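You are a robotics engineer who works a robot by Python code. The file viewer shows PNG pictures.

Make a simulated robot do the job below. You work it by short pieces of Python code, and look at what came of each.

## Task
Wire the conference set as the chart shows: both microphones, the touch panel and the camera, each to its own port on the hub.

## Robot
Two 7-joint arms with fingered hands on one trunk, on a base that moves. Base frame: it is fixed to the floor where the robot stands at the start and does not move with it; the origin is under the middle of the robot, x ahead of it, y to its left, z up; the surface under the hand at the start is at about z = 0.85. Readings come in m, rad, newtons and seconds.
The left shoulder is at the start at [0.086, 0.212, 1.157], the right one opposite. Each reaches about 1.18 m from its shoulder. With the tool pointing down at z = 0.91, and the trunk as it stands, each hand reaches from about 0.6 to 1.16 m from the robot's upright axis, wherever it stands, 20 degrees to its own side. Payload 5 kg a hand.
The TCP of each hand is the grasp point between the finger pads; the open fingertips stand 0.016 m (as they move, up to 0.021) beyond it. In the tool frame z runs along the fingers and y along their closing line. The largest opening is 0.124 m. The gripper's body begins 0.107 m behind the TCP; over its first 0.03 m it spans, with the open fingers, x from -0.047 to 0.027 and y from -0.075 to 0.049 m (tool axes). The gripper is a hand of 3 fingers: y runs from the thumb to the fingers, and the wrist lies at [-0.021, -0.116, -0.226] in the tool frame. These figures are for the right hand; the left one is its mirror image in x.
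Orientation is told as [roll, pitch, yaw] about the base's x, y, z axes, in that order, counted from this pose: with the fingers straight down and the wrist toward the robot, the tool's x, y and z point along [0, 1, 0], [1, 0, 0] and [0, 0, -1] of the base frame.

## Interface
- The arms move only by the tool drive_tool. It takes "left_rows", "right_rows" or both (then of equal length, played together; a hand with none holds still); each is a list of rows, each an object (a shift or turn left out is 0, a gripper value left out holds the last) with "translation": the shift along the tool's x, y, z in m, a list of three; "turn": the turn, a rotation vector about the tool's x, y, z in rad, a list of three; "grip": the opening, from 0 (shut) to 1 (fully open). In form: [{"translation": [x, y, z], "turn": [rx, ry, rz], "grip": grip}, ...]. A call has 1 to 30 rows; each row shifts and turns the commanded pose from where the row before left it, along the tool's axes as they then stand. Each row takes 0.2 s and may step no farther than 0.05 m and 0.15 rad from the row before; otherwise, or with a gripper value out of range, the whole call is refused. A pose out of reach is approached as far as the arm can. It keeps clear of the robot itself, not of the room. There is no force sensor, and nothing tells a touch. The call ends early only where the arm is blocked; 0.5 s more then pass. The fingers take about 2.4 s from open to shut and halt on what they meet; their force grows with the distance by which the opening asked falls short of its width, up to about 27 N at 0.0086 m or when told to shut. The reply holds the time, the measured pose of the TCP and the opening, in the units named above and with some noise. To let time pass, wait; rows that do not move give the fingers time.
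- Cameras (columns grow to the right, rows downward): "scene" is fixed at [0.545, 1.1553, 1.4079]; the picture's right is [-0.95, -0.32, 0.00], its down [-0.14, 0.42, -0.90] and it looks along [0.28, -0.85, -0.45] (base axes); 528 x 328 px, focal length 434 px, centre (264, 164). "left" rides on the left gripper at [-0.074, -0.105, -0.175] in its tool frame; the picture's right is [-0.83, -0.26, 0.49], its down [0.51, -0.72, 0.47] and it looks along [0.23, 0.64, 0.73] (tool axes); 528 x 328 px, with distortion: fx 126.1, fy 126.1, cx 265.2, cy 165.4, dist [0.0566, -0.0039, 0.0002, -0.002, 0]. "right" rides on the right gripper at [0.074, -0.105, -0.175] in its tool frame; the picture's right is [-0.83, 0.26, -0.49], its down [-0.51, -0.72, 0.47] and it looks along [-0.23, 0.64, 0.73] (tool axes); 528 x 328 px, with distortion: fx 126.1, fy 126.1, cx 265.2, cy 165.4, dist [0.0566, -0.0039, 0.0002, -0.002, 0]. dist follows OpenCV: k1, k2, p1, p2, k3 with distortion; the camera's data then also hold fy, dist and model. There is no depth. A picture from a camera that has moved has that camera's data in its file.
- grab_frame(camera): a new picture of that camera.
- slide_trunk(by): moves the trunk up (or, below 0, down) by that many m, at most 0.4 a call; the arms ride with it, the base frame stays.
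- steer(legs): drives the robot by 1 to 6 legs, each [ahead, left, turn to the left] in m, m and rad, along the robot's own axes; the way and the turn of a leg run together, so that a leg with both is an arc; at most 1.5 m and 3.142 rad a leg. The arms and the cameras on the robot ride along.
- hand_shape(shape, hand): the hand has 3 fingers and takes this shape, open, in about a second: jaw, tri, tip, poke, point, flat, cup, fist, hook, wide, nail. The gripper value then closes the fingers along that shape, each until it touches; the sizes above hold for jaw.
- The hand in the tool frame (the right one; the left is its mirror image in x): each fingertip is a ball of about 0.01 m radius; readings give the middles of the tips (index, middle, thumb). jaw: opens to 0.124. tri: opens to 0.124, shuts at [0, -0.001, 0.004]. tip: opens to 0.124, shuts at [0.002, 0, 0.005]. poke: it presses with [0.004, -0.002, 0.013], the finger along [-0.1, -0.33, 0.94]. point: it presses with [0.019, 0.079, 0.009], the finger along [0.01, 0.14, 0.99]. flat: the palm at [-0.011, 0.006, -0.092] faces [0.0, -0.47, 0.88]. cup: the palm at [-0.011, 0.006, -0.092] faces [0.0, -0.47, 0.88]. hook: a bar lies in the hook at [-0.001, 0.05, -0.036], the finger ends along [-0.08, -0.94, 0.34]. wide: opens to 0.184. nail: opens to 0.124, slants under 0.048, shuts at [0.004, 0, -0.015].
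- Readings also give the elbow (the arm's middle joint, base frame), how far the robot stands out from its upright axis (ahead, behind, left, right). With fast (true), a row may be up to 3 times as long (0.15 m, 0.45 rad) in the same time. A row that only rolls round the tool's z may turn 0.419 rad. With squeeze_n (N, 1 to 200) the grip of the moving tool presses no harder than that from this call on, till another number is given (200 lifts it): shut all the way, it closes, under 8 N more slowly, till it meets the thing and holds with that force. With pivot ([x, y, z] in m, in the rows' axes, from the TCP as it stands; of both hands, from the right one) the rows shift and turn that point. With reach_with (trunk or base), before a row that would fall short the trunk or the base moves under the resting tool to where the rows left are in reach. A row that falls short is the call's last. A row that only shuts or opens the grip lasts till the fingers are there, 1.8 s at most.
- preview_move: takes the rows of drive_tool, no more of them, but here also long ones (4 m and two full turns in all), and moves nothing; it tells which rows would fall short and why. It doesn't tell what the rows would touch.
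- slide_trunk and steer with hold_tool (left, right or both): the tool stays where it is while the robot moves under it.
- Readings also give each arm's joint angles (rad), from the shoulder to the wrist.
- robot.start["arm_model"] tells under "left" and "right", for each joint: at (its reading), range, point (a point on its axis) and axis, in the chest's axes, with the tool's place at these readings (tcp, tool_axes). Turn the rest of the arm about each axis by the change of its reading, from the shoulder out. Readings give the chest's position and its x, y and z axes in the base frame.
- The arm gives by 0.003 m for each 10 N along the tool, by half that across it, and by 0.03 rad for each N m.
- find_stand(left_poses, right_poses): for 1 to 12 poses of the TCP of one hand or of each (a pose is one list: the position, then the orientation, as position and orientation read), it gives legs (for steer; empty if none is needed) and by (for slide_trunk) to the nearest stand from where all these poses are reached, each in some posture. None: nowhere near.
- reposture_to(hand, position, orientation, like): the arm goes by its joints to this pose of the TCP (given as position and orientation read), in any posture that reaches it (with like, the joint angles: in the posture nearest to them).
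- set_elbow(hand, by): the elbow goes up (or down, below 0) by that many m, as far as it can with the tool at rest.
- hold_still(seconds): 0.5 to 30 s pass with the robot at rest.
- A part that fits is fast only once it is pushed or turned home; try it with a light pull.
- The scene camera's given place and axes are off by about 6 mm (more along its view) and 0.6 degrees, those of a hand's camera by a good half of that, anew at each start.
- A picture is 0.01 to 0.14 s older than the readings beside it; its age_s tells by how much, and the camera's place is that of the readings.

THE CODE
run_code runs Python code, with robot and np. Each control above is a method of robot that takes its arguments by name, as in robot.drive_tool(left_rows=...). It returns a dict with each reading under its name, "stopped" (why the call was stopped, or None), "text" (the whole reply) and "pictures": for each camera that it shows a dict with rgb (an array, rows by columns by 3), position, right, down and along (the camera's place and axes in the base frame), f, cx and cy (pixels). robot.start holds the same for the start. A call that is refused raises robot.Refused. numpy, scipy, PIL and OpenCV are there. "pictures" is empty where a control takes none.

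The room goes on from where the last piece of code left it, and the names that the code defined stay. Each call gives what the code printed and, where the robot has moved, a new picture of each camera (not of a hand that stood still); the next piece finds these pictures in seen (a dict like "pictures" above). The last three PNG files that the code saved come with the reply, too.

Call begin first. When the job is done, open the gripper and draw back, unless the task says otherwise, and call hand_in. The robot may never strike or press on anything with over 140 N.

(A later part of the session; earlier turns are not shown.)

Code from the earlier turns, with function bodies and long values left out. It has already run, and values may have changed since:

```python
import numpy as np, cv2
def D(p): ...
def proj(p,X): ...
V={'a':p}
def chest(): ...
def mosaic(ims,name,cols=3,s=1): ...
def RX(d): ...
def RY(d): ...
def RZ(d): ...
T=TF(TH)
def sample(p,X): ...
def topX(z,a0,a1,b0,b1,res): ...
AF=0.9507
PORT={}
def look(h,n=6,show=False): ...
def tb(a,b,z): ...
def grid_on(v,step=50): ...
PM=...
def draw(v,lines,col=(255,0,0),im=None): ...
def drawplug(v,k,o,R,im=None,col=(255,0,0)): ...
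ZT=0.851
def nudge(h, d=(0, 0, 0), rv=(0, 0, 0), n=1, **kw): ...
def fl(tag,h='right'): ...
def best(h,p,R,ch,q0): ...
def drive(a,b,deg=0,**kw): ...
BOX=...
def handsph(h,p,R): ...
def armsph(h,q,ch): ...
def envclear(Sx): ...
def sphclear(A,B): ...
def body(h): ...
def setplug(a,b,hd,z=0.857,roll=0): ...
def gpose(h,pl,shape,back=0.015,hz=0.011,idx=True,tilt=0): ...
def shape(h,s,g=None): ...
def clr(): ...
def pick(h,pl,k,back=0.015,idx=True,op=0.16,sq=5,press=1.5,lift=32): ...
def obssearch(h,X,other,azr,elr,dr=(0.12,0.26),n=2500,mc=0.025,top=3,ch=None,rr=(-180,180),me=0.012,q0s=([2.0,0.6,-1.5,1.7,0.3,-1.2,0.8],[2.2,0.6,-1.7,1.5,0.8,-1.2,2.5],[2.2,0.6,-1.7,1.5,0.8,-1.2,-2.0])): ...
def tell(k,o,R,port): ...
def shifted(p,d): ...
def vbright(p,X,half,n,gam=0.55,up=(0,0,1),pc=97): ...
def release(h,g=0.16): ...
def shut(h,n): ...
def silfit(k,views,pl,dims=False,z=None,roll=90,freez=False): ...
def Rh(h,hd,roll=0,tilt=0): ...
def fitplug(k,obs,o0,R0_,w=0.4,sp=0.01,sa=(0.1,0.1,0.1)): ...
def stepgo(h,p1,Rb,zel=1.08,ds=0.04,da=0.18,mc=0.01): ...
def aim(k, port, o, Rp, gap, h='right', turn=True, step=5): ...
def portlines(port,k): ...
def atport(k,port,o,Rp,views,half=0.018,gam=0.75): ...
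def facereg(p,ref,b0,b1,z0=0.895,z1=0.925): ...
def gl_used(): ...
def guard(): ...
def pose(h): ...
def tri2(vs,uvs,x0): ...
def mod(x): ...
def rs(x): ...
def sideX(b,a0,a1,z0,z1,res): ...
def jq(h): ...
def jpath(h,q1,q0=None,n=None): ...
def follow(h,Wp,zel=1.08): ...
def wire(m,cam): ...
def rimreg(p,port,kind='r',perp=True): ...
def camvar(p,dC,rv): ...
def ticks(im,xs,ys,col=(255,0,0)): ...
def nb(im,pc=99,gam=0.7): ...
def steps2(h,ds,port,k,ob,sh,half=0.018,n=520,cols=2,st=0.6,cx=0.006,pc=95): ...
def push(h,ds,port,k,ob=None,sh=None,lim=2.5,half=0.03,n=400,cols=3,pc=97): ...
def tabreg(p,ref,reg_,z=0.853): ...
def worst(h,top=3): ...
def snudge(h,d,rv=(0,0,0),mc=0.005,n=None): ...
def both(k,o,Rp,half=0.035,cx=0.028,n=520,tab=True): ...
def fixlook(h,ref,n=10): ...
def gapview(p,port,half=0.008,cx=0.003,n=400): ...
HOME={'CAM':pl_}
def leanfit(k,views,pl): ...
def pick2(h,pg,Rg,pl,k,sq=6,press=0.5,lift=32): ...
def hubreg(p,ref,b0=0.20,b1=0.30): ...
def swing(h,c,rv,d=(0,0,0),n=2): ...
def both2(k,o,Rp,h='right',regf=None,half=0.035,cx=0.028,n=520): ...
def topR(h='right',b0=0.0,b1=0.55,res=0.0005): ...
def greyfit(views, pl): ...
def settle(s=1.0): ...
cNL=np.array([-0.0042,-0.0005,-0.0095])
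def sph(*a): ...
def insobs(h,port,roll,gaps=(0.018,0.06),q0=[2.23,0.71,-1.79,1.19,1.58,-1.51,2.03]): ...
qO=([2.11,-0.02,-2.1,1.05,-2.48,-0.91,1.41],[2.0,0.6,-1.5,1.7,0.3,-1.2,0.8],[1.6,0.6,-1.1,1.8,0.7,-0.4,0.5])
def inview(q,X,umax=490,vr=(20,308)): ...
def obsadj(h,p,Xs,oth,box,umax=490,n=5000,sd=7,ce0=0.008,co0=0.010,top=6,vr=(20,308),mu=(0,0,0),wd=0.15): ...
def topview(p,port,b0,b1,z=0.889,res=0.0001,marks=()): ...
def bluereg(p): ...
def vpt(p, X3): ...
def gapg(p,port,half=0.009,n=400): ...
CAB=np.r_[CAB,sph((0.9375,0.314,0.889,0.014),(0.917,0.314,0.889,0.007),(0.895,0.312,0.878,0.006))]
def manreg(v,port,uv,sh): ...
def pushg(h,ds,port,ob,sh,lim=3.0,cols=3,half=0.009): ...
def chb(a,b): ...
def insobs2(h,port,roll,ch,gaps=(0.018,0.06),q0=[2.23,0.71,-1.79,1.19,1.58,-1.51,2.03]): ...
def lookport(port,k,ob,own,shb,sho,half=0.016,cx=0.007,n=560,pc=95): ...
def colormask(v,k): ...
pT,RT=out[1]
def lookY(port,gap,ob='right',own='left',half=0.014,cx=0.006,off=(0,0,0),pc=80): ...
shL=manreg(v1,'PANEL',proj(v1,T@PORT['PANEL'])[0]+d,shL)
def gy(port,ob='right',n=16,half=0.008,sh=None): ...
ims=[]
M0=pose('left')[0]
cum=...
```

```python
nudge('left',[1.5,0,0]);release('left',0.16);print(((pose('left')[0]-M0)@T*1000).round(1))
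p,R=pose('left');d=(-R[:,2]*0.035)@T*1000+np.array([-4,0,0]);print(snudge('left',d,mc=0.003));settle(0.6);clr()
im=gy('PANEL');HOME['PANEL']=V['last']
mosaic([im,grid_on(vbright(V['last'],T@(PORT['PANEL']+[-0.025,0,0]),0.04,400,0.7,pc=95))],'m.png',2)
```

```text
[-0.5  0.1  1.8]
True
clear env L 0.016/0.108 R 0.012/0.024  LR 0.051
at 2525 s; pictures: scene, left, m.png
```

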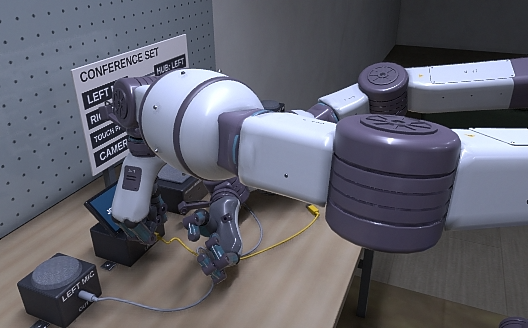

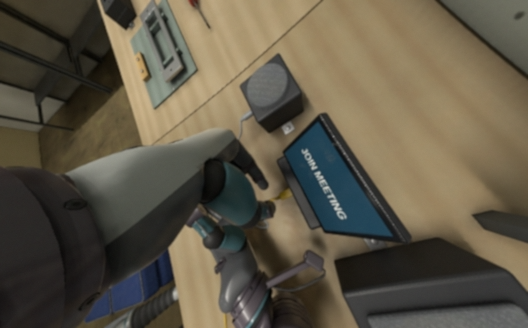

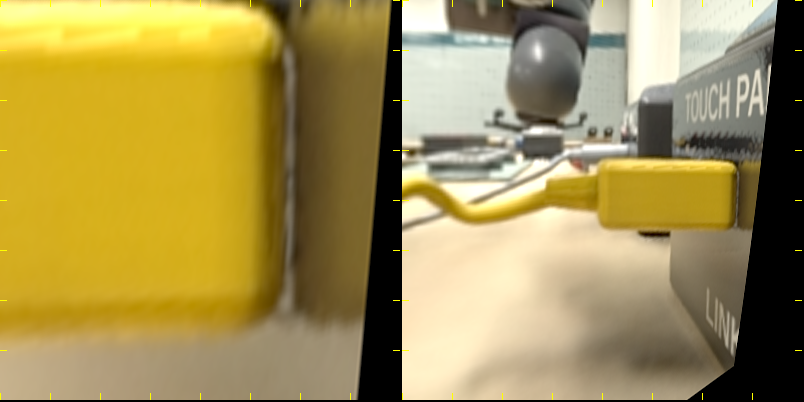

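```python
p,R=pose('left');stepgo('left',p+T@[-0.01,0.03,0.06],R,mc=0.005)
p,R=pose('right');ok=stepgo('right',p+T@[-0.028,-0.01,0.02],R,zel=1.04,mc=0.005,ds=0.02)
p,R=pose('right');ok=ok and stepgo('right',p+T@[-0.03,-0.22,0.06],R,zel=1.05,mc=0.008);clr()
p,R=pose('right');ok=ok and stepgo('right',p+T@[-0.02,-0.16,0.09],R,zel=1.08,mc=0.008);clr()
stepgo('left',tb(0.80,0.68,1.02),Rh('left',0,-40),zel=1.05);clr()
pr=look('right',8);pl_=look('left',8)
Xt=topX(0.857,0.58,0.96,0.25,0.75,0.0008)
mosaic([ticks(nb(sample(q,Xt),99,0.8),[(0.75-b)/0.0008 for b in (0.3,0.4,0.5,0.6,0.7)],[(0.96-a)/0.0008 for a in (0.6,0.7,0.8,0.9)]) for q in (pr,pl_)],'m.png',2)
```

```text
left [0.9572 0.5992 0.9879] [ 1.9 27.4 89.4] w 0.0216 elb [0.5352 0.7766 1.2312] q [2.386, 0.784, -1.794, 1.206, 1.609, -1.684, 2.023]
right [0.8153 0.625  0.977 ] [-135.1   42.7  145.2] w 0.0226 elb [0.5972 0.0672 1.1189] q [2.087, -0.003, -2.016, 1.052, -2.691, -1.045, 1.634]
right [0.7653 0.406  1.0371] [-135.1   42.7  145.2] w 0.0226 elb [ 0.5511 -0.1323  1.2144] q [2.306, 0.421, -2.152, 1.52, -2.644, -1.093, 1.545]
clear env L 0.039/0.164 R 0.063/0.104  LR 0.219
right [0.7322 0.2493 1.129 ] [-135.    42.7  145.2] w 0.0226 elb [ 0.4592 -0.2446  1.2738] q [2.505, 0.709, -2.227, 1.677, -2.719, -1.234, 1.663]
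clear env L 0.040/0.165 R 0.111/0.155  LR 0.330
left [0.8511 0.6121 1.0188] [ 0.  39.8 85.4] w 0.0216 elb [0.445  0.8727 1.2184] q [2.398, 1.063, -1.707, 1.543, 1.738, -1.642, 2.054]
clear env L 0.148/0.243 R 0.111/0.155  LR 0.336
at 2547 s; pictures: scene, right, left, m.png
```

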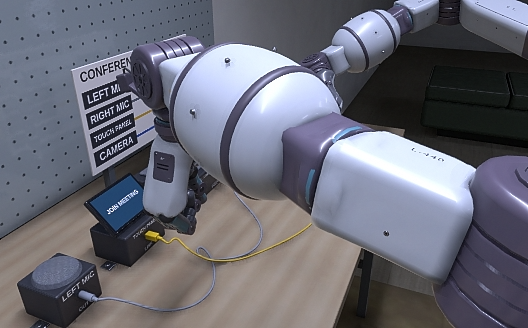

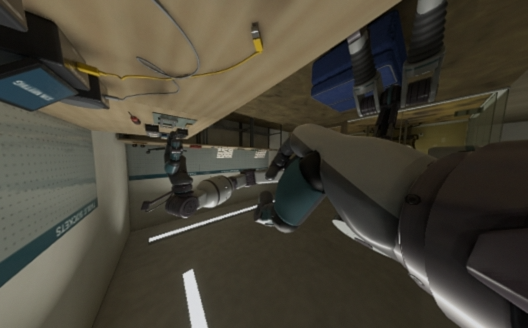

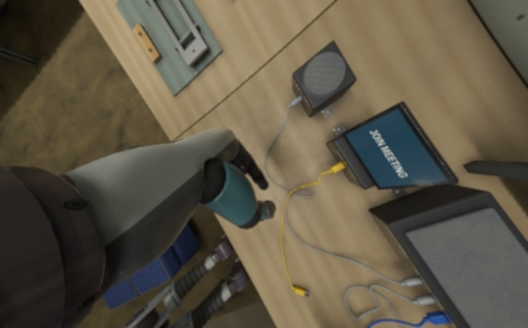

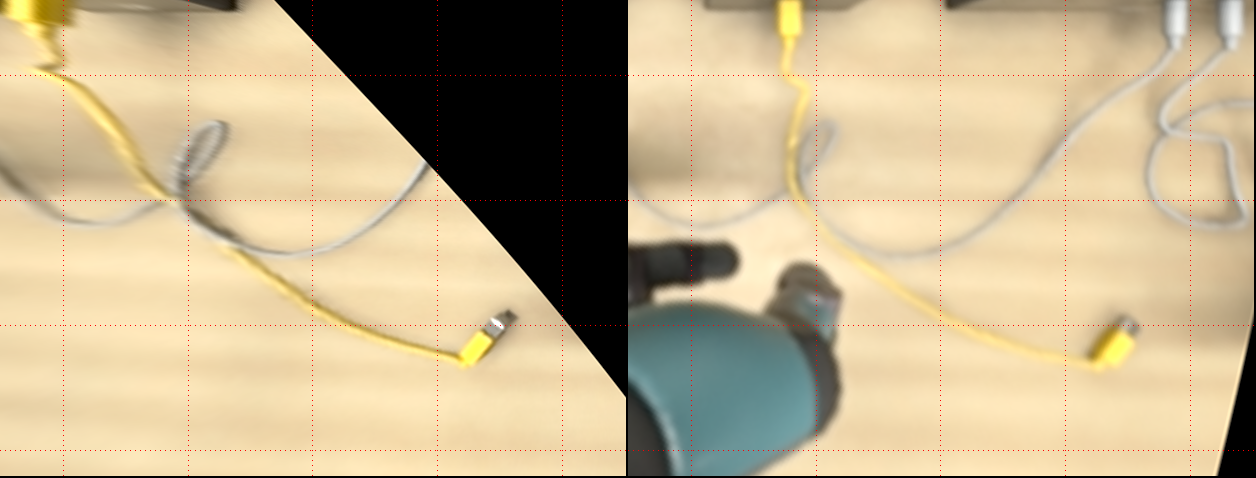

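```python
drive(-0.02,0.096);clr()
p,R=pose('right');stepgo('right',p+T@[0.0,-0.10,0.03],R,zel=1.08)
shape('left','nail',0.18)
stepgo('left',tb(0.71,0.47,0.91),Rh('left',-45,0),zel=1.05);pB=look('left',10)
stepgo('left',tb(0.66,0.40,0.91),Rh('left',-45,0),zel=1.05);pC=look('left',10);clr()
Xt=topX(0.858,0.64,0.74,0.32,0.42,0.0002)
c=tb(0.69,0.36,0.858)
mosaic([ticks(nb(sample(q,Xt),99,0.8),[(0.42-b)/0.0002 for b in (0.35,0.37)],[(0.74-a)/0.0002 for a in (0.68,0.70)]) for q in (pB,pC)],'m.png',2);print(pB['position']@T,pC['position']@T)
```

```text
base [-0.0253  0.0985  0.1806] [0.0544, 0.0939, 1.1671]
clear env L 0.148/0.278 R 0.172/0.194  LR 0.340
right [ 0.6559 -0.0443  1.157 ] [-135.    42.7  145.1] w 0.0226 elb [ 0.3389 -0.4841  1.2739] q [2.58, 0.853, -2.265, 1.658, -2.789, -1.381, 1.744]
nail 2559.3 w 0.0227 gap 43.2 [[-4.5, 21.3, -14.6], [12.5, -4.3, -57.0], [-3.1, -21.8, -16.9]]
left [0.7468 0.4085 0.9098] [-0.2  0.2 40.4] w 0.0227 elb [0.3711 0.6922 1.2004] q [2.316, 1.096, -1.857, 1.998, 0.958, -1.515, 1.745]
left [0.6927 0.3443 0.9094] [ 0.  0. 40.] w 0.0227 elb [0.3907 0.6795 1.1972] q [2.314, 1.047, -1.836, 2.154, 0.972, -1.639, 1.902]
clear env L 0.039/0.191 R 0.195/0.224  LR 0.218
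[0.6913 0.3465 1.0814] [0.6416 0.279  1.0798]
at 2569 s; pictures: scene, right, left, m.png
```

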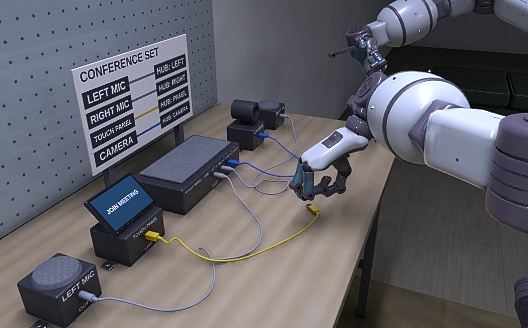

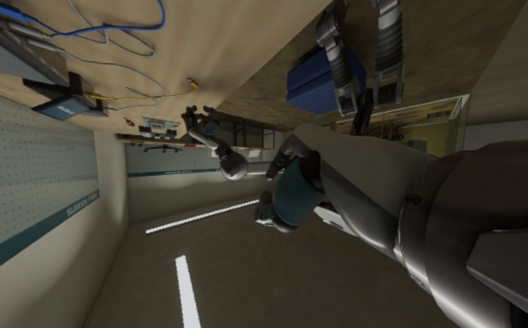

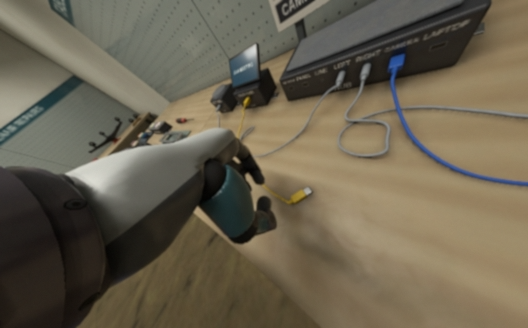

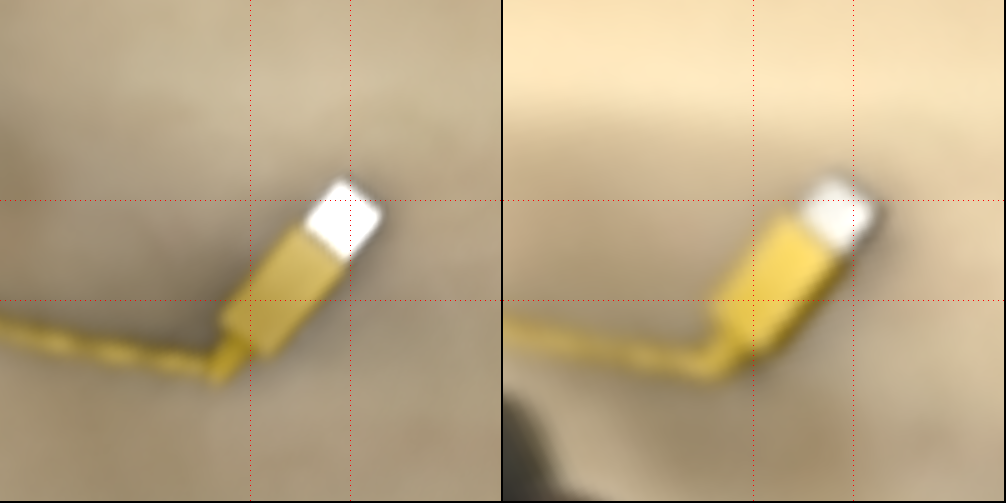

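```python
ply=silfit('y',[pB,pC],setplug(0.6915,0.3548,-40,ZT+0.006,0),roll=0)
pg,Rg=gpose('left',ply,'nail',0.0165)
stepgo('left',pg+[0,0,0.04],Rg,zel=1.05)
pick('left',ply,'y',back=0.0165,sq=6,press=1.2,lift=24)
shut('left',9);fl('9N','left')
```

```text
y [0.6908 0.357  0.857 ] hd -40.7 dims [0.025 0.014 0.012] rms 0.163
left [0.7013 0.3148 0.8873] [ 0.2  0.  44.4] w 0.0225 elb [0.4236 0.6446 1.1909] q [2.29, 0.949, -1.848, 2.103, 0.986, -1.679, 2.023]
descend 18 [ 0.4 -1.5 18.2] [ 0.07  0.17 -0.15]
descend 5 [ 0.3 -0.   6.6] [ 0.23 -0.35  0.42]
down [ 0.1  0.9 -2.6]
down 2576.3 w 0.023 gap 43.7 [[-5.4, 21.8, -14.5], [12.5, -4.3, -57.0], [-3.1, -21.8, -16.9]]
shut 2578.4 w 0.0107 gap 29.9 [[-6.1, 13.4, -14.9], [12.3, -4.0, -69.4], [-2.8, -16.3, -16.8]]
[ 0.8  0.7 -2.2]
up 2580.1 w 0.0107 gap 29.9 [[-6.1, 13.4, -14.9], [12.0, -3.4, -70.8], [-2.8, -16.3, -16.8]]
9N 2581.5 w 0.0084 gap 29.5 [[-6.0, 13.1, -14.3], [12.0, -3.4, -70.8], [-3.2, -16.1, -17.3]]
at 2581 s; pictures: scene, left, m.png
```

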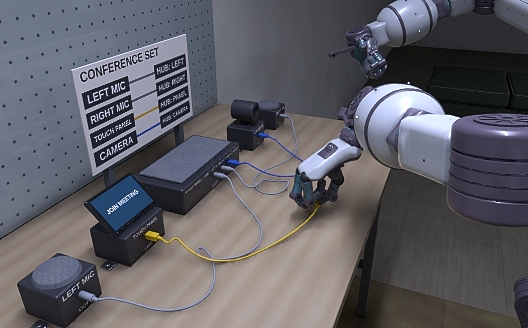

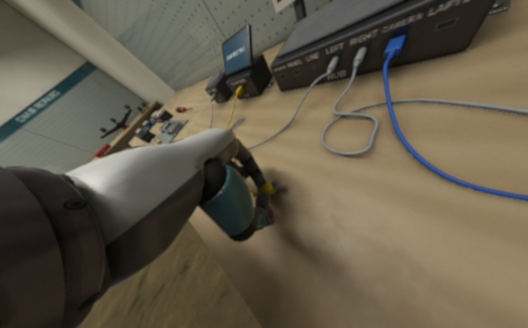

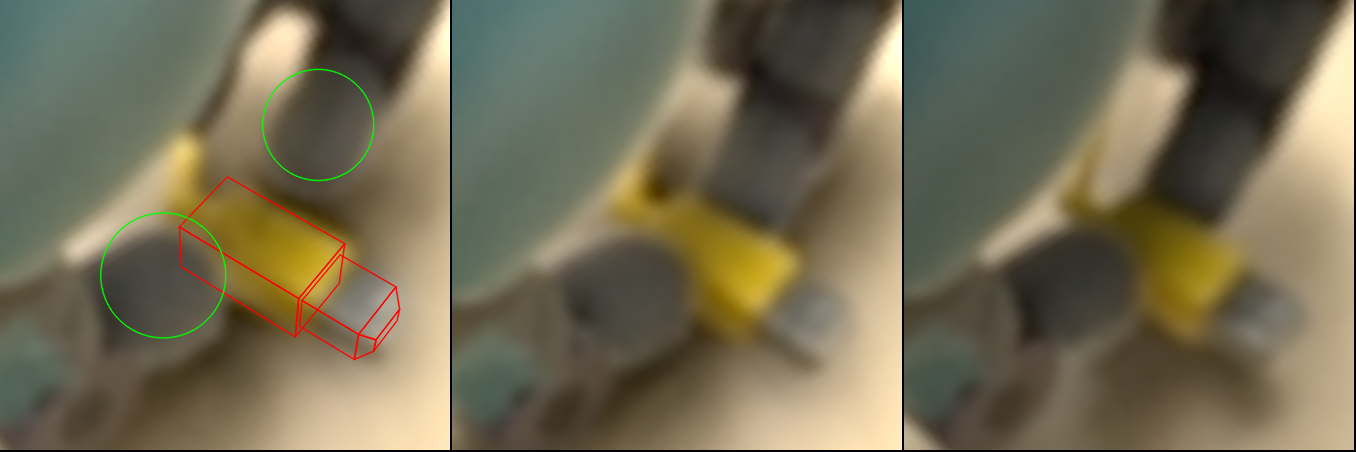

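```python
ok=stepgo('left',tb(0.70,0.40,0.91),Rh('left',-20,0),zel=1.05,ds=0.025)
ok=ok and stepgo('left',tb(0.76,0.44,0.915),Rh('left',0,0),zel=1.05,ds=0.025);fl('','left')
drive(0.03,0.096,hold_tool='left');clr()
Rn=Rh('left',6,0);pn=T@(PORT['hPANEL']+[-0.06,0,0.006])-Rn@cNL
stepgo('left',pn+[0,0,0.015],Rn,zel=1.05,ds=0.025);stepgo('left',pn,Rn,zel=1.05,ds=0.025);fl('','left');clr()
X=T@PORT['hPANEL']
CB3=np.array([np.r_[tb(a_,b_,0.889),0.008] for b_ in (0.2748,0.3139,0.353) for a_ in (0.944,0.932,0.92,0.91)]+[np.r_[tb(0.895,0.372,0.887),0.005],np.r_[tb(0.88,0.39,0.875),0.005]])
othL=insobs2('left','hPANEL',0,chest(),gaps=(0.022,0.04,0.055));oth=np.r_[othL,CB3,CAB]
print('left vs plugs',sphclear(othL,CB3))
res=obssearch('right',X,oth,(-78,-45),(5,30),(0.08,0.16),n=9000,mc=0.01,top=4,q0s=[jq('right')]+list(qO),me=0.009)
```

```text
left [0.7307 0.3403 0.9104] [-0.3  0.2 65.1] w 0.0084 elb [0.4435 0.6241 1.1973] q [2.262, 0.892, -1.792, 1.95, 1.101, -1.838, 2.234]
left [0.7934 0.3733 0.9135] [ 0.1  0.1 85.3] w 0.0084 elb [0.4724 0.5858 1.2218] q [2.349, 0.782, -1.909, 1.658, 1.276, -1.855, 2.391]
 2589.0 w 0.0084 gap 28.8 [[-5.8, 12.5, -15.1], [12.0, -3.4, -70.8], [-3.2, -16.1, -17.3]]
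base [0.0356 0.0963 0.0087] [0.1087, 0.0869, 1.1718]
clear env L 0.044/0.195 R 0.161/0.212  LR 0.242
left [0.9189 0.3571 0.8984] [ 0.1  0.1 91.2] w 0.0092 elb [0.5634 0.5164 1.2141] q [2.321, 0.634, -1.934, 1.37, 1.321, -1.819, 2.358]
left [0.9186 0.355  0.8866] [ 0.1  0.1 91.2] w 0.0092 elb [0.5654 0.5172 1.2098] q [2.286, 0.628, -1.934, 1.363, 1.307, -1.799, 2.368]
 2602.7 w 0.0092 gap 28.4 [[-5.8, 12.5, -15.1], [12.0, -3.4, -70.8], [-3.6, -15.7, -17.7]]
clear env L 0.017/0.107 R 0.161/0.214  LR 0.275
hPANEL 0.0000 mg 0.32 [ 2.35  0.62 -2.05  1.39  1.33 -1.69  2.31] env 0.000
left vs plugs 0.005472774734178767
 n 68
at 2603 s; pictures: scene, right, left
```

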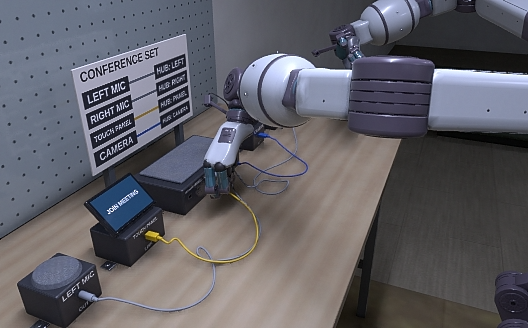

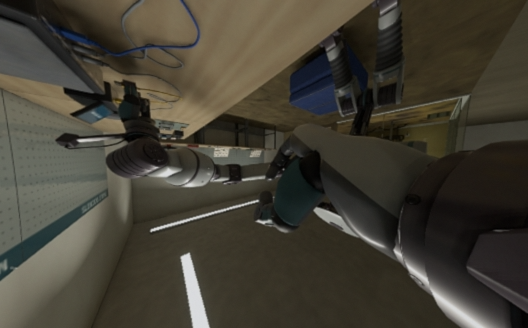

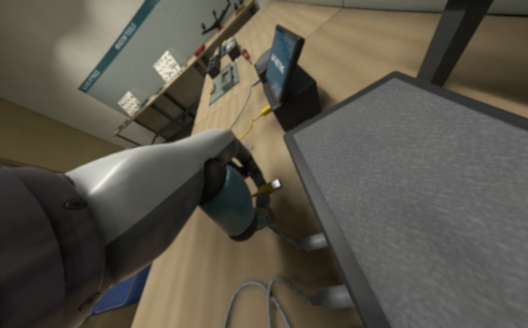

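```python
pT2=pT+T@[-0.008,-0.205,0.032];RT2=RT
e,mg,q,el=best('right',pT2,RT2,chest(),[2.04,-0.07,-2.0,0.87,-2.74,-1.13,1.68]);S_=np.r_[handsph('right',pT2,RT2),armsph('right',q,chest())]
print(e,mg,q.round(2),'env %.3f left %.3f cables %.3f'%(envclear(S_),sphclear(S_,np.r_[othL,body('left')]),sphclear(S_,np.r_[CB3,CAB])))
ok=stepgo('right',pT2+T@[-0.06,-0.24,0.07],RT2,zel=1.05);clr()
ok=ok and stepgo('right',pT2+T@[-0.03,-0.02,0.01],RT2,zel=1.05,mc=0.01);clr()
pr=look('right',8);print(pr['position']@T)
oth=np.r_[othL,body('left'),CB3,CAB]
out=obsadj('right',pr,[X,X-T@[0.03,0,0.003]],oth,[(0.91,0.925),(0.315,0.35),(0.92,0.945)],umax=490,n=12000,sd=7,ce0=0.007,co0=0.007,top=8)
```

```text
1.843512202744236e-05 0.3242780588956676 [ 2.17 -0.08 -2.19  0.99 -2.47 -1.14  1.57] env 0.001 left 0.007 cables 0.004
right [0.7387 0.193  1.0609] [-135.2   42.6  145.2] w 0.0226 elb [ 0.5257 -0.3561  1.2234] q [2.316, 0.478, -2.117, 1.583, -2.684, -1.07, 1.581]
clear env L 0.017/0.107 R 0.071/0.121  LR 0.070
right [0.7857 0.4127 0.9991] [-135.2   42.7  145.2] w 0.0226 elb [ 0.5871 -0.1522  1.1523] q [2.149, 0.037, -2.061, 1.162, -2.615, -1.019, 1.587]
clear env L 0.015/0.107 R 0.032/0.065  LR 0.036
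[0.882  0.3162 0.9431]
0
at 2616 s; pictures: scene, right
```

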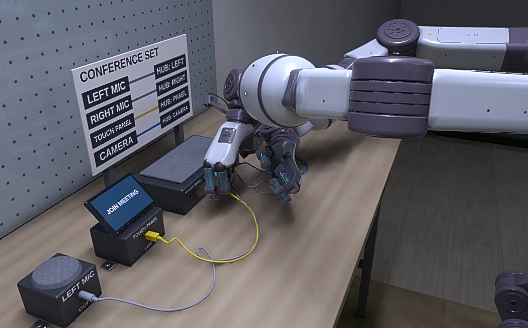

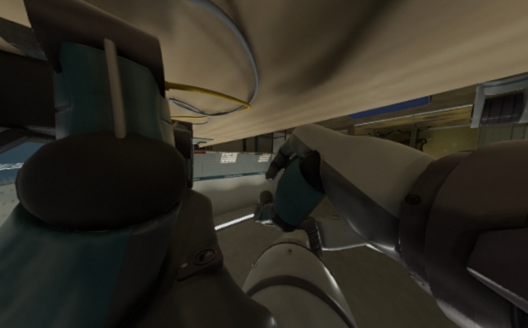

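```python
BOX[1]=((0.95,0.208,0.85),(1.1,0.497,0.926))
snudge('left',[-8,0,-3]);settle(0.6);print(pose('left')[0]@T)
Rn=pose('left')[1];othL=np.concatenate([handsph('left',T@(PORT['hPANEL']-[g_,0,0])-Rn@cNL,Rn) for g_ in (0.022,0.035,0.05,0.068)])
oth=np.r_[othL,body('left'),CB3,CAB]
out=obsadj('right',pr,[X,X-T@[0.05,0,0.003]],oth,[(0.905,0.925),(0.29,0.34),(0.92,0.95)],umax=490,n=14000,sd=8,ce0=0.005,co0=0.005,top=10,mu=(8,-5,0),wd=0.1)
```

```text
[0.8783 0.4304 0.8838]
142
0.014 0.017 [0.906 0.301 0.948] [-13. -11.  -2.] [ 87.  99. 184. 124.] mg 0.25 arm 0.067 0.035 q6 -0.95
0.013 0.020 [0.907 0.299 0.949] [ -0. -14.  -1.] [ 87.  38. 190.  87.] mg 0.32 arm 0.055 0.025 q6 -1.04
0.012 0.017 [0.907 0.303 0.947] [ -4. -16.  -3.] [108.  64. 198. 104.] mg 0.30 arm 0.053 0.022 q6 -0.97
0.013 0.021 [0.906 0.294 0.945] [ -2. -16.  -2.] [100.  61. 192. 102.] mg 0.31 arm 0.051 0.020 q6 -1.00
0.011 0.013 [0.906 0.309 0.943] [-3. -5. -1.] [ 40.  49. 174.  91.] mg 0.33 arm 0.063 0.027 q6 -1.06
0.010 0.015 [0.91  0.305 0.949] [-4. -7.  1.] [ 54.  46. 177.  91.] mg 0.31 arm 0.060 0.033 q6 -1.09
0.011 0.015 [0.907 0.295 0.944] [  1. -17.  -6.] [125.  58. 206.  97.] mg 0.35 arm 0.044 0.017 q6 -0.96
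0.011 0.015 [0.906 0.296 0.943] [ 1. -7. -1.] [ 62.  42. 178.  85.] mg 0.35 arm 0.056 0.027 q6 -1.08
0.011 0.011 [0.906 0.315 0.943] [ -4. -13.  -4.] [ 91.  55. 198.  99.] mg 0.32 arm 0.054 0.018 q6 -0.96
0.008 0.015 [0.911 0.327 0.946] [ -8. -14.   1.] [ 63.  44. 193. 100.] mg 0.27 arm 0.058 0.022 q6 -1.03
at 2618 s; pictures: scene, left
```

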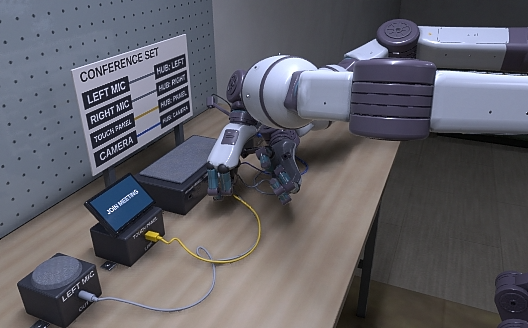

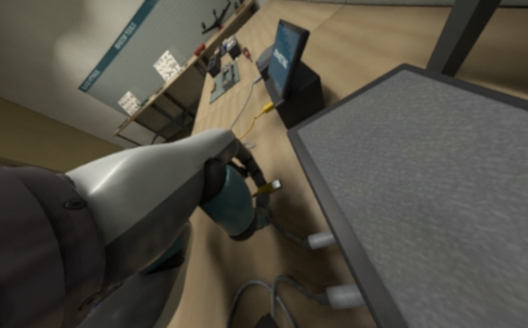

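```python
ok=stepgo('right',*out[9],zel=1.04,mc=0.005,ds=0.015);clr();fl('','left')
pr=look('right',14);pl_=look('left',14);print(pr['position']@T,pl_['position']@T)
c=T@(PORT['hPANEL']+[-0.024,0,0])
v1=vbright(pr,c,0.04,600,0.7,pc=93);v2=vbright(pl_,c,0.04,600,0.7,pc=93)
mosaic([grid_on(draw(v,portlines('hPANEL','y'),(0,255,0))) for v in (v1,v2)],'m.png',2)
```

```text
right [0.8071 0.4212 0.9438] [-135.    58.5  146. ] w 0.0226 elb [ 0.5856 -0.117   1.1547] q [2.171, -0.04, -2.147, 1.042, -2.752, -0.993, 1.538]
clear env L 0.014/0.116 R 0.006/0.057  LR 0.018
 2622.3 w 0.009 gap 29.4 [[-5.9, 13.5, -14.7], [12.0, -3.4, -70.8], [-3.6, -15.7, -17.7]]
[0.91   0.3262 0.9439] [0.9627 0.3382 1.0534]
at 2622 s; pictures: scene, right, m.png
```

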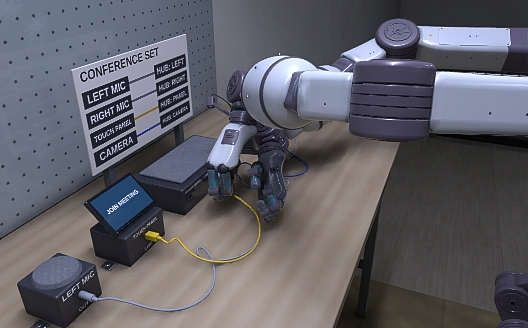

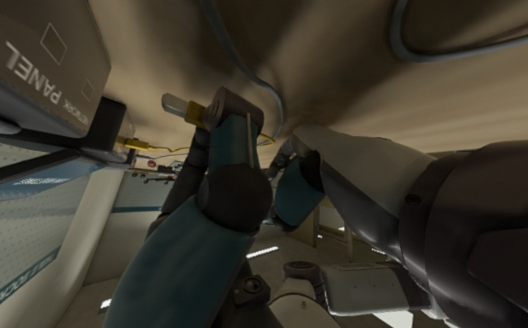

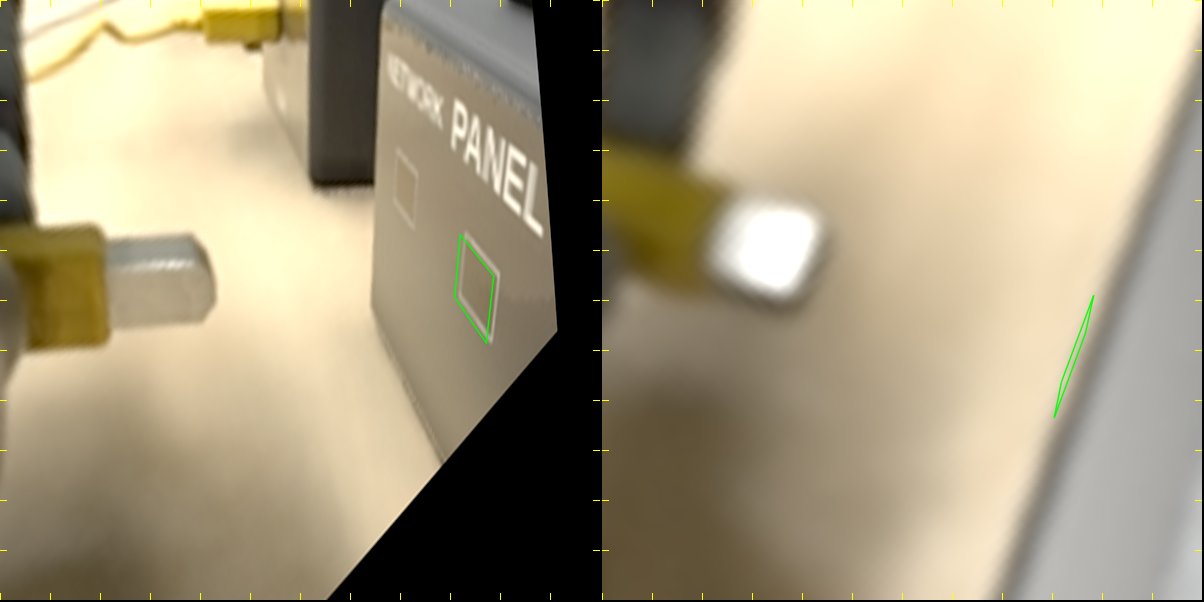

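```python
shL=manreg(v1,'hPANEL',proj(v1,X)[0]+[4.2,-2],[0,0,0]);print(shL)
prs=shifted(pr,shL)
c=tb(0.904,0.4312,0.889)
w1=vbright(prs,c,0.016,600,0.75,pc=90);w2=vbright(pl_,c,0.018,600,0.8,pc=99.5)
Xt=topX(0.889,0.89,0.96,0.295,0.455,0.00014)
im3=ticks(nb(sample(pl_,Xt),97,0.7),[(0.455-b)/0.00014 for b in (0.4312,0.353,0.3139)],[(0.96-a)/0.00014 for a in (AF,AF-0.0265)])
mosaic([grid_on(w1),grid_on(w2)],'m.png',2);mosaic([im3],'m2.png',1)
```

```text
[-0.5992 -0.0343 -0.2481]
at 2622 s; pictures: m.png, m2.png
```

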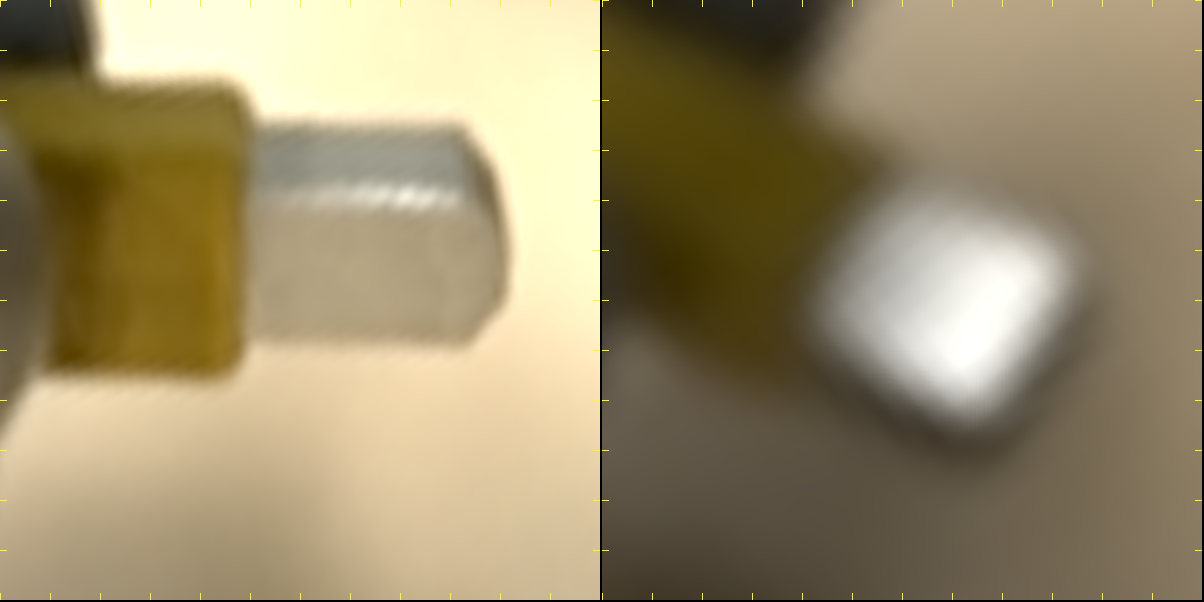

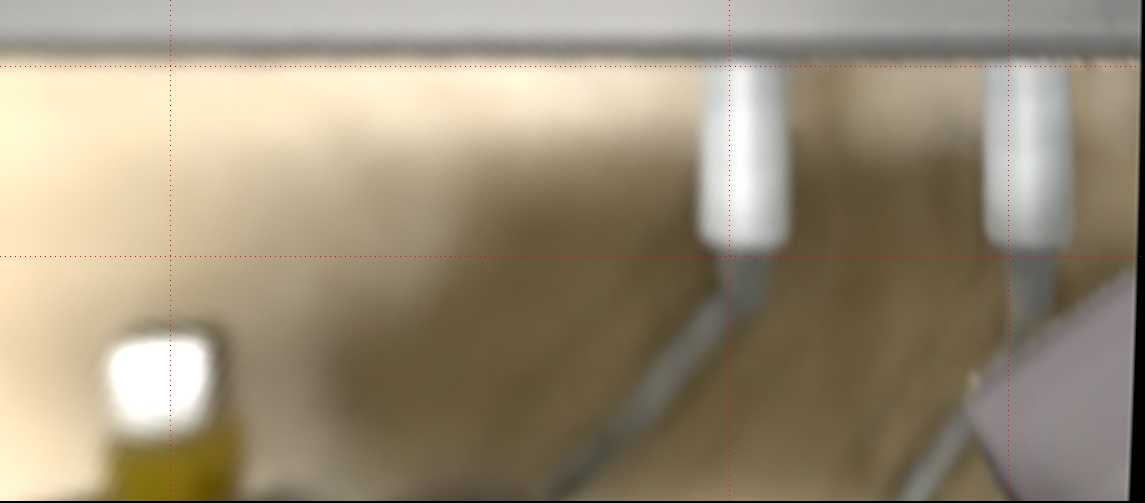

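```python
m=PM['y'];xl=m['l']-m['lt'];hw=m['wp']/2;hh=m['hp']/2
shO=np.array([-1.2,1.6,0]);w2s=dict(w2);w2s['position']=w2['position']+T@shO/1000
obs=[(w1,(xl,-hw,hh),(462,198)),(w1,(xl,hw,hh),(462,123)),(w1,(xl,-hw,-hh),(468,346)),(w1,(0,-hw,-hh),(243,343)),(w1,(0,-hw,hh),(246,197)),(w1,(0,hw,hh),(252,122)),
(w2s,(xl,hw,hh),(476,255)),(w2s,(xl,-hw,hh),(373,425)),(w2s,(0,-hw,hh),(215,315)),(w2s,(0,hw,hh),(313,172))]
o,Rp=fitplug('y',obs,tb(0.899,0.4312,0.889),T.copy(),sp=0.01,sa=(0.3,0.3,0.3));tell('y',o,Rp,'hPANEL')
mosaic([grid_on(drawplug(v,'y',o,Rp)) for v in (w1,w2s)],'m.png',2)
```

```text
res mm [ 0.82  0.48  0.34 -0.01  0.01  0.46  0.08  0.2   0.06  0.11  0.34 -0.34 -0.06  0.14 -0.04 -1.42 -0.79 -0.22 -0.29  0.06] shift [ 2.6 -1.6  4.9] rot [-2.5  1.4  1.1]
tip-port mm [-35.6   -1.3    4.62] yaw 1.1 pitch(up) -1.4 roll -2.5
at 2622 s; pictures: m.png
```

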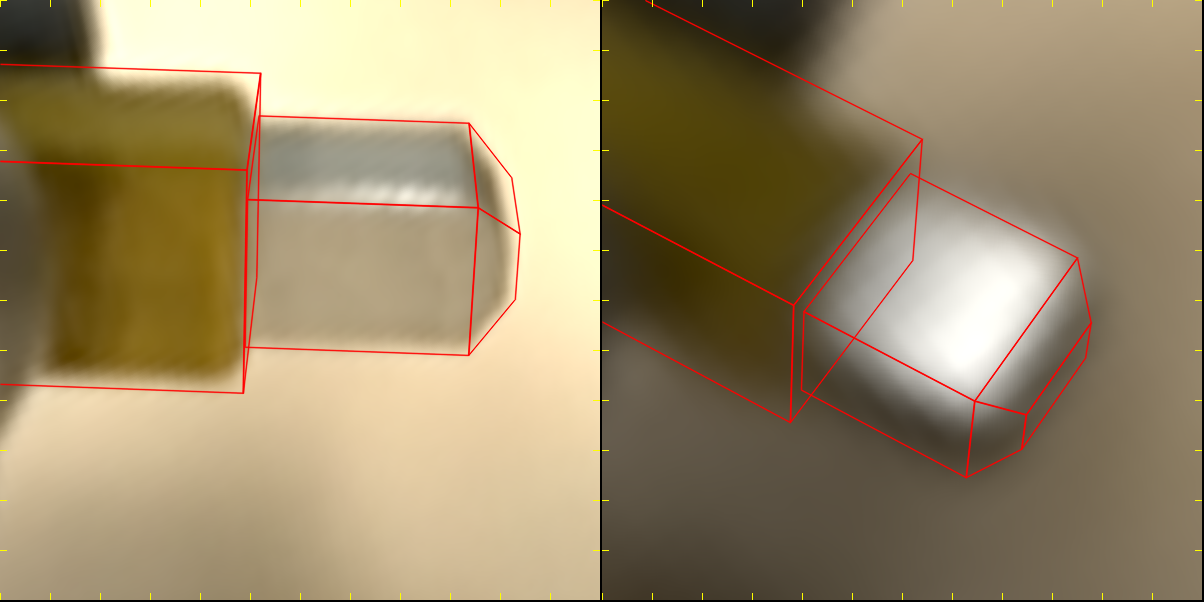

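```python
tip=o+Rp[:,0]*m['l'];Rp=T@RZ(-0.5)@RY(0.5)@RX(-5);o=tip-Rp[:,0]*m['l']
Rn=T@Rp.T@pose('left')[1];pn=T@(PORT['hPANEL']-[0.022,0,0])+T@Rp.T@(pose('left')[0]-tip);print('LR at target %.3f'%sphclear(handsph('left',pn,Rn),body('right')),'plugs %.3f'%sphclear(handsph('left',pn,Rn),CB3))
aim('y','hPANEL',o,Rp,22,h='left');clr();fl('','left')
def lookH(gap,off=(0,0,0),half=0.022,pc=92):
    X=T@PORT['hPANEL'];pr=shifted(look('right',14),shL);po=shifted(look('left',14),shO)
    o=T@(PORT['hPANEL']+[-gap/1000-PM['y']['l'],0,0]+np.array(off)/1000)
    v=vbright(pr,X-T@[gap/2000+0.005,0,0],half,620,0.8,pc=pc);v2=vbright(po,X-T@[gap/1000+0.006,0,0],0.018,620,0.8,pc=99.5)
    mosaic([grid_on(v),grid_on(v2),grid_on(draw(v,portlines('hPANEL','y'),(0,255,0),drawplug(v,'y',o,T))),grid_on(draw(v2,portlines('hPANEL','y'),(0,255,0),drawplug(v2,'y',o,T)))],'m.png',2);return pr,po,v,v2
pr,po,v,v2=lookH(22)
```

```text
LR at target 0.025 plugs 0.002
aim [13.7  1.9 -4.9] [ 5.  -0.5  0.5]
clear env L 0.008/0.099 R 0.007/0.057  LR 0.023
 2624.3 w 0.009 gap 29.4 [[-5.9, 13.5, -14.7], [12.0, -3.4, -70.8], [-3.6, -15.7, -17.7]]
at 2624 s; pictures: scene, left, m.png
```

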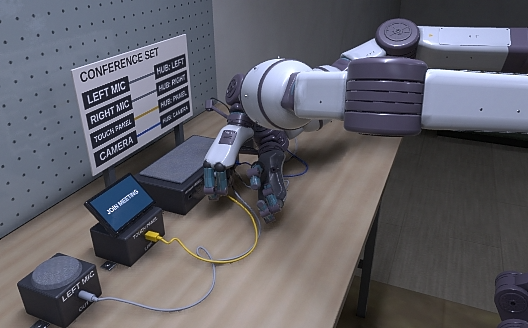

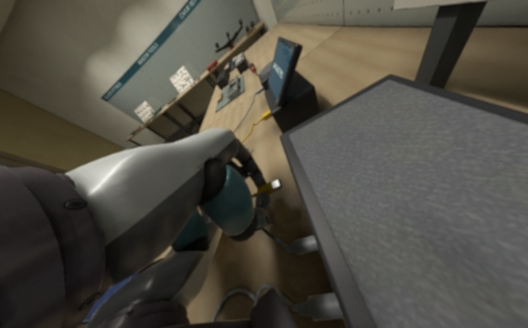

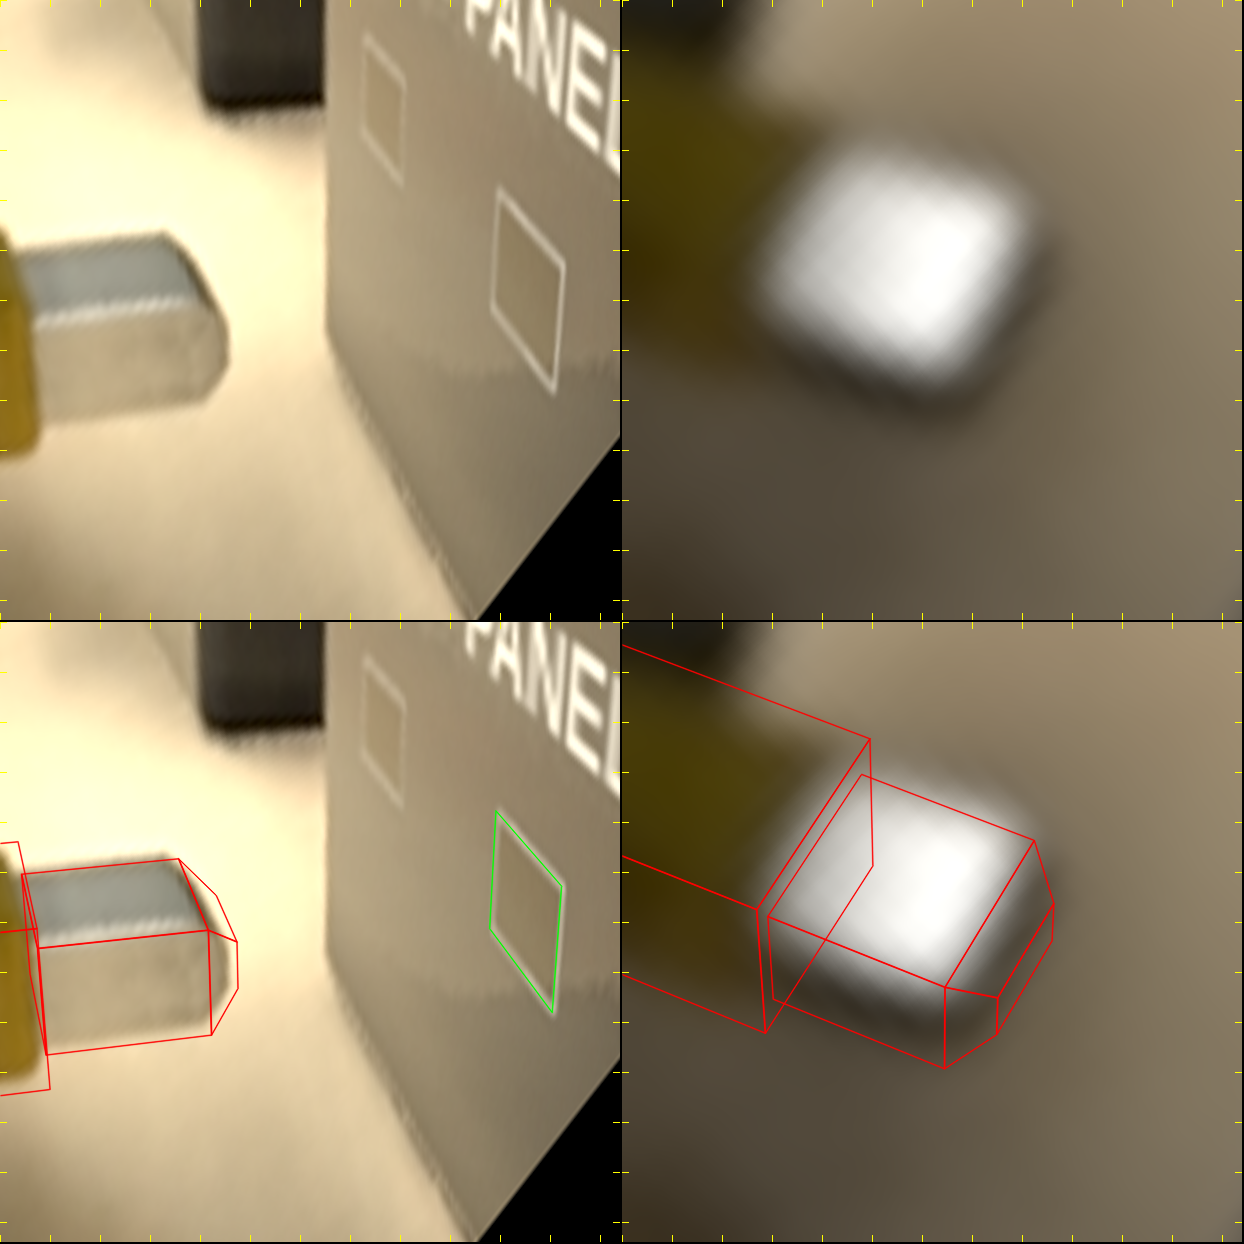

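```python
nudge('left',[13.5,0,-0.4],n=4);settle(1.2);clr();print(sphclear(body('left'),CB3))
pr,po,v,v2=lookH(9,half=0.018)
```

```text
clear env L 0.008/0.092 R 0.006/0.058  LR 0.022
0.00545274458338491
at 2627 s; pictures: scene, left, m.png
```

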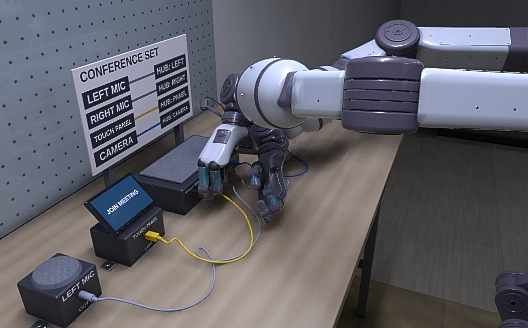

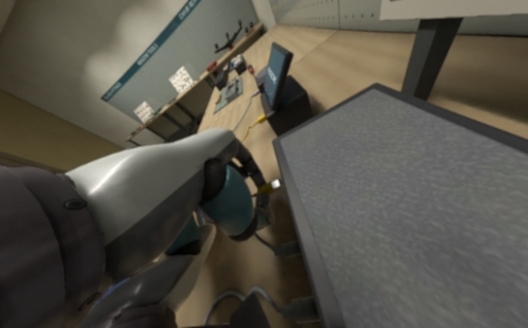

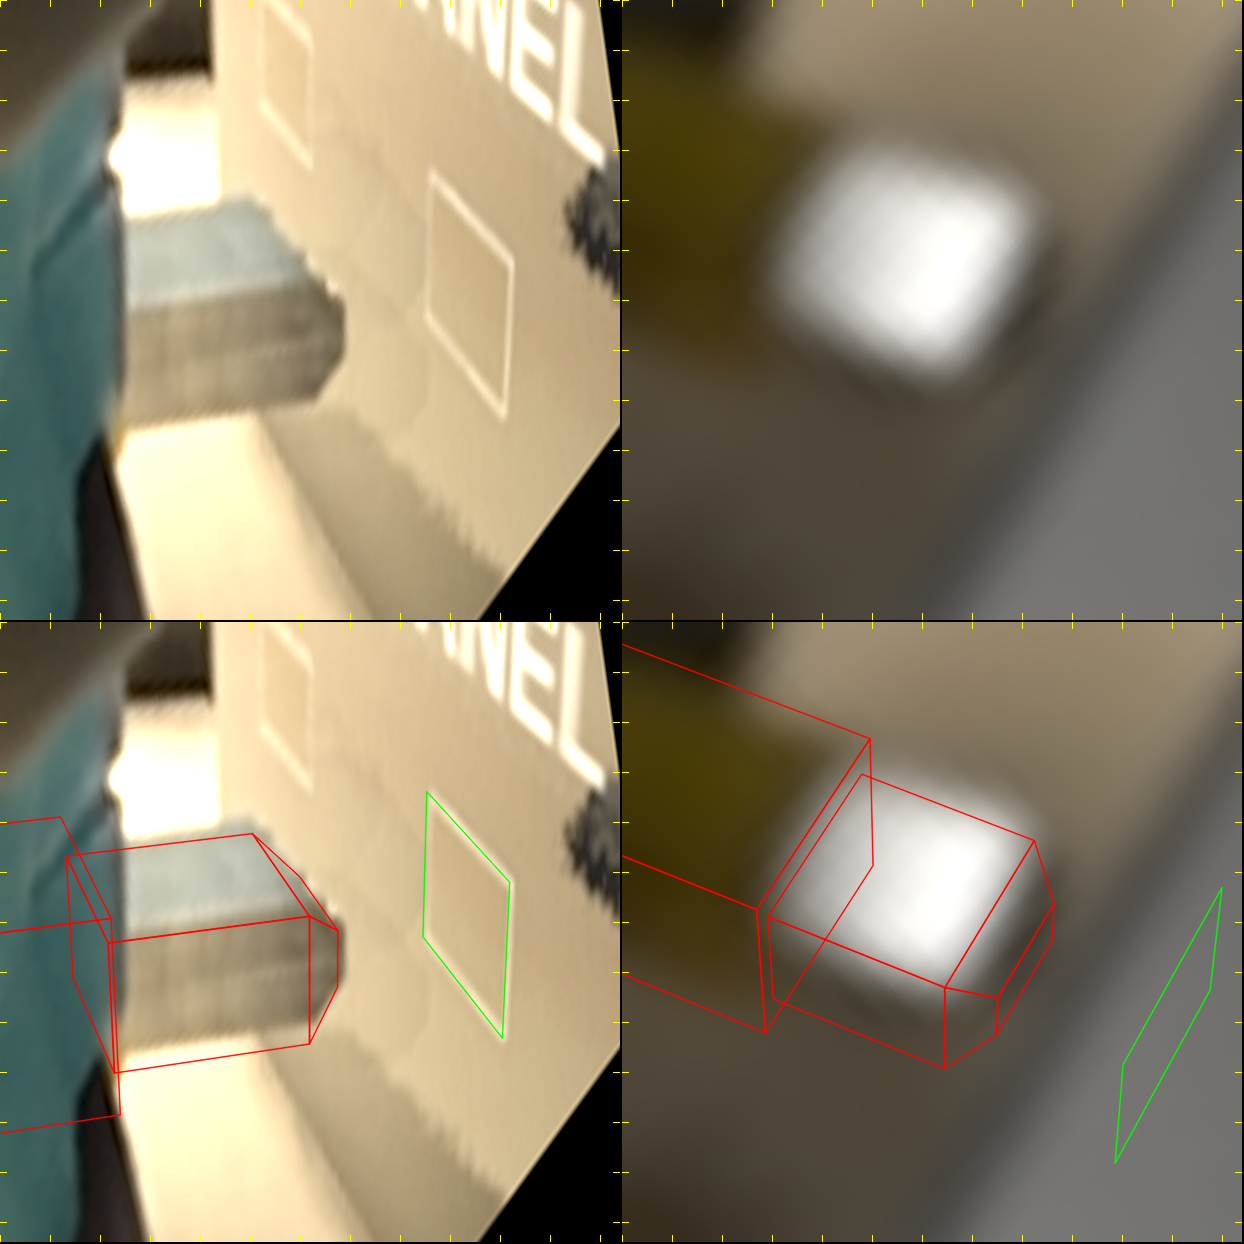

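```python
nudge('left',[4.5,-0.9,-0.9],n=2);settle(1.2);clr()
pr,po,v,v2=lookH(4,half=0.015)
```

```text
clear env L 0.008/0.089 R 0.006/0.058  LR 0.018
at 2629 s; pictures: scene, left, m.png
```

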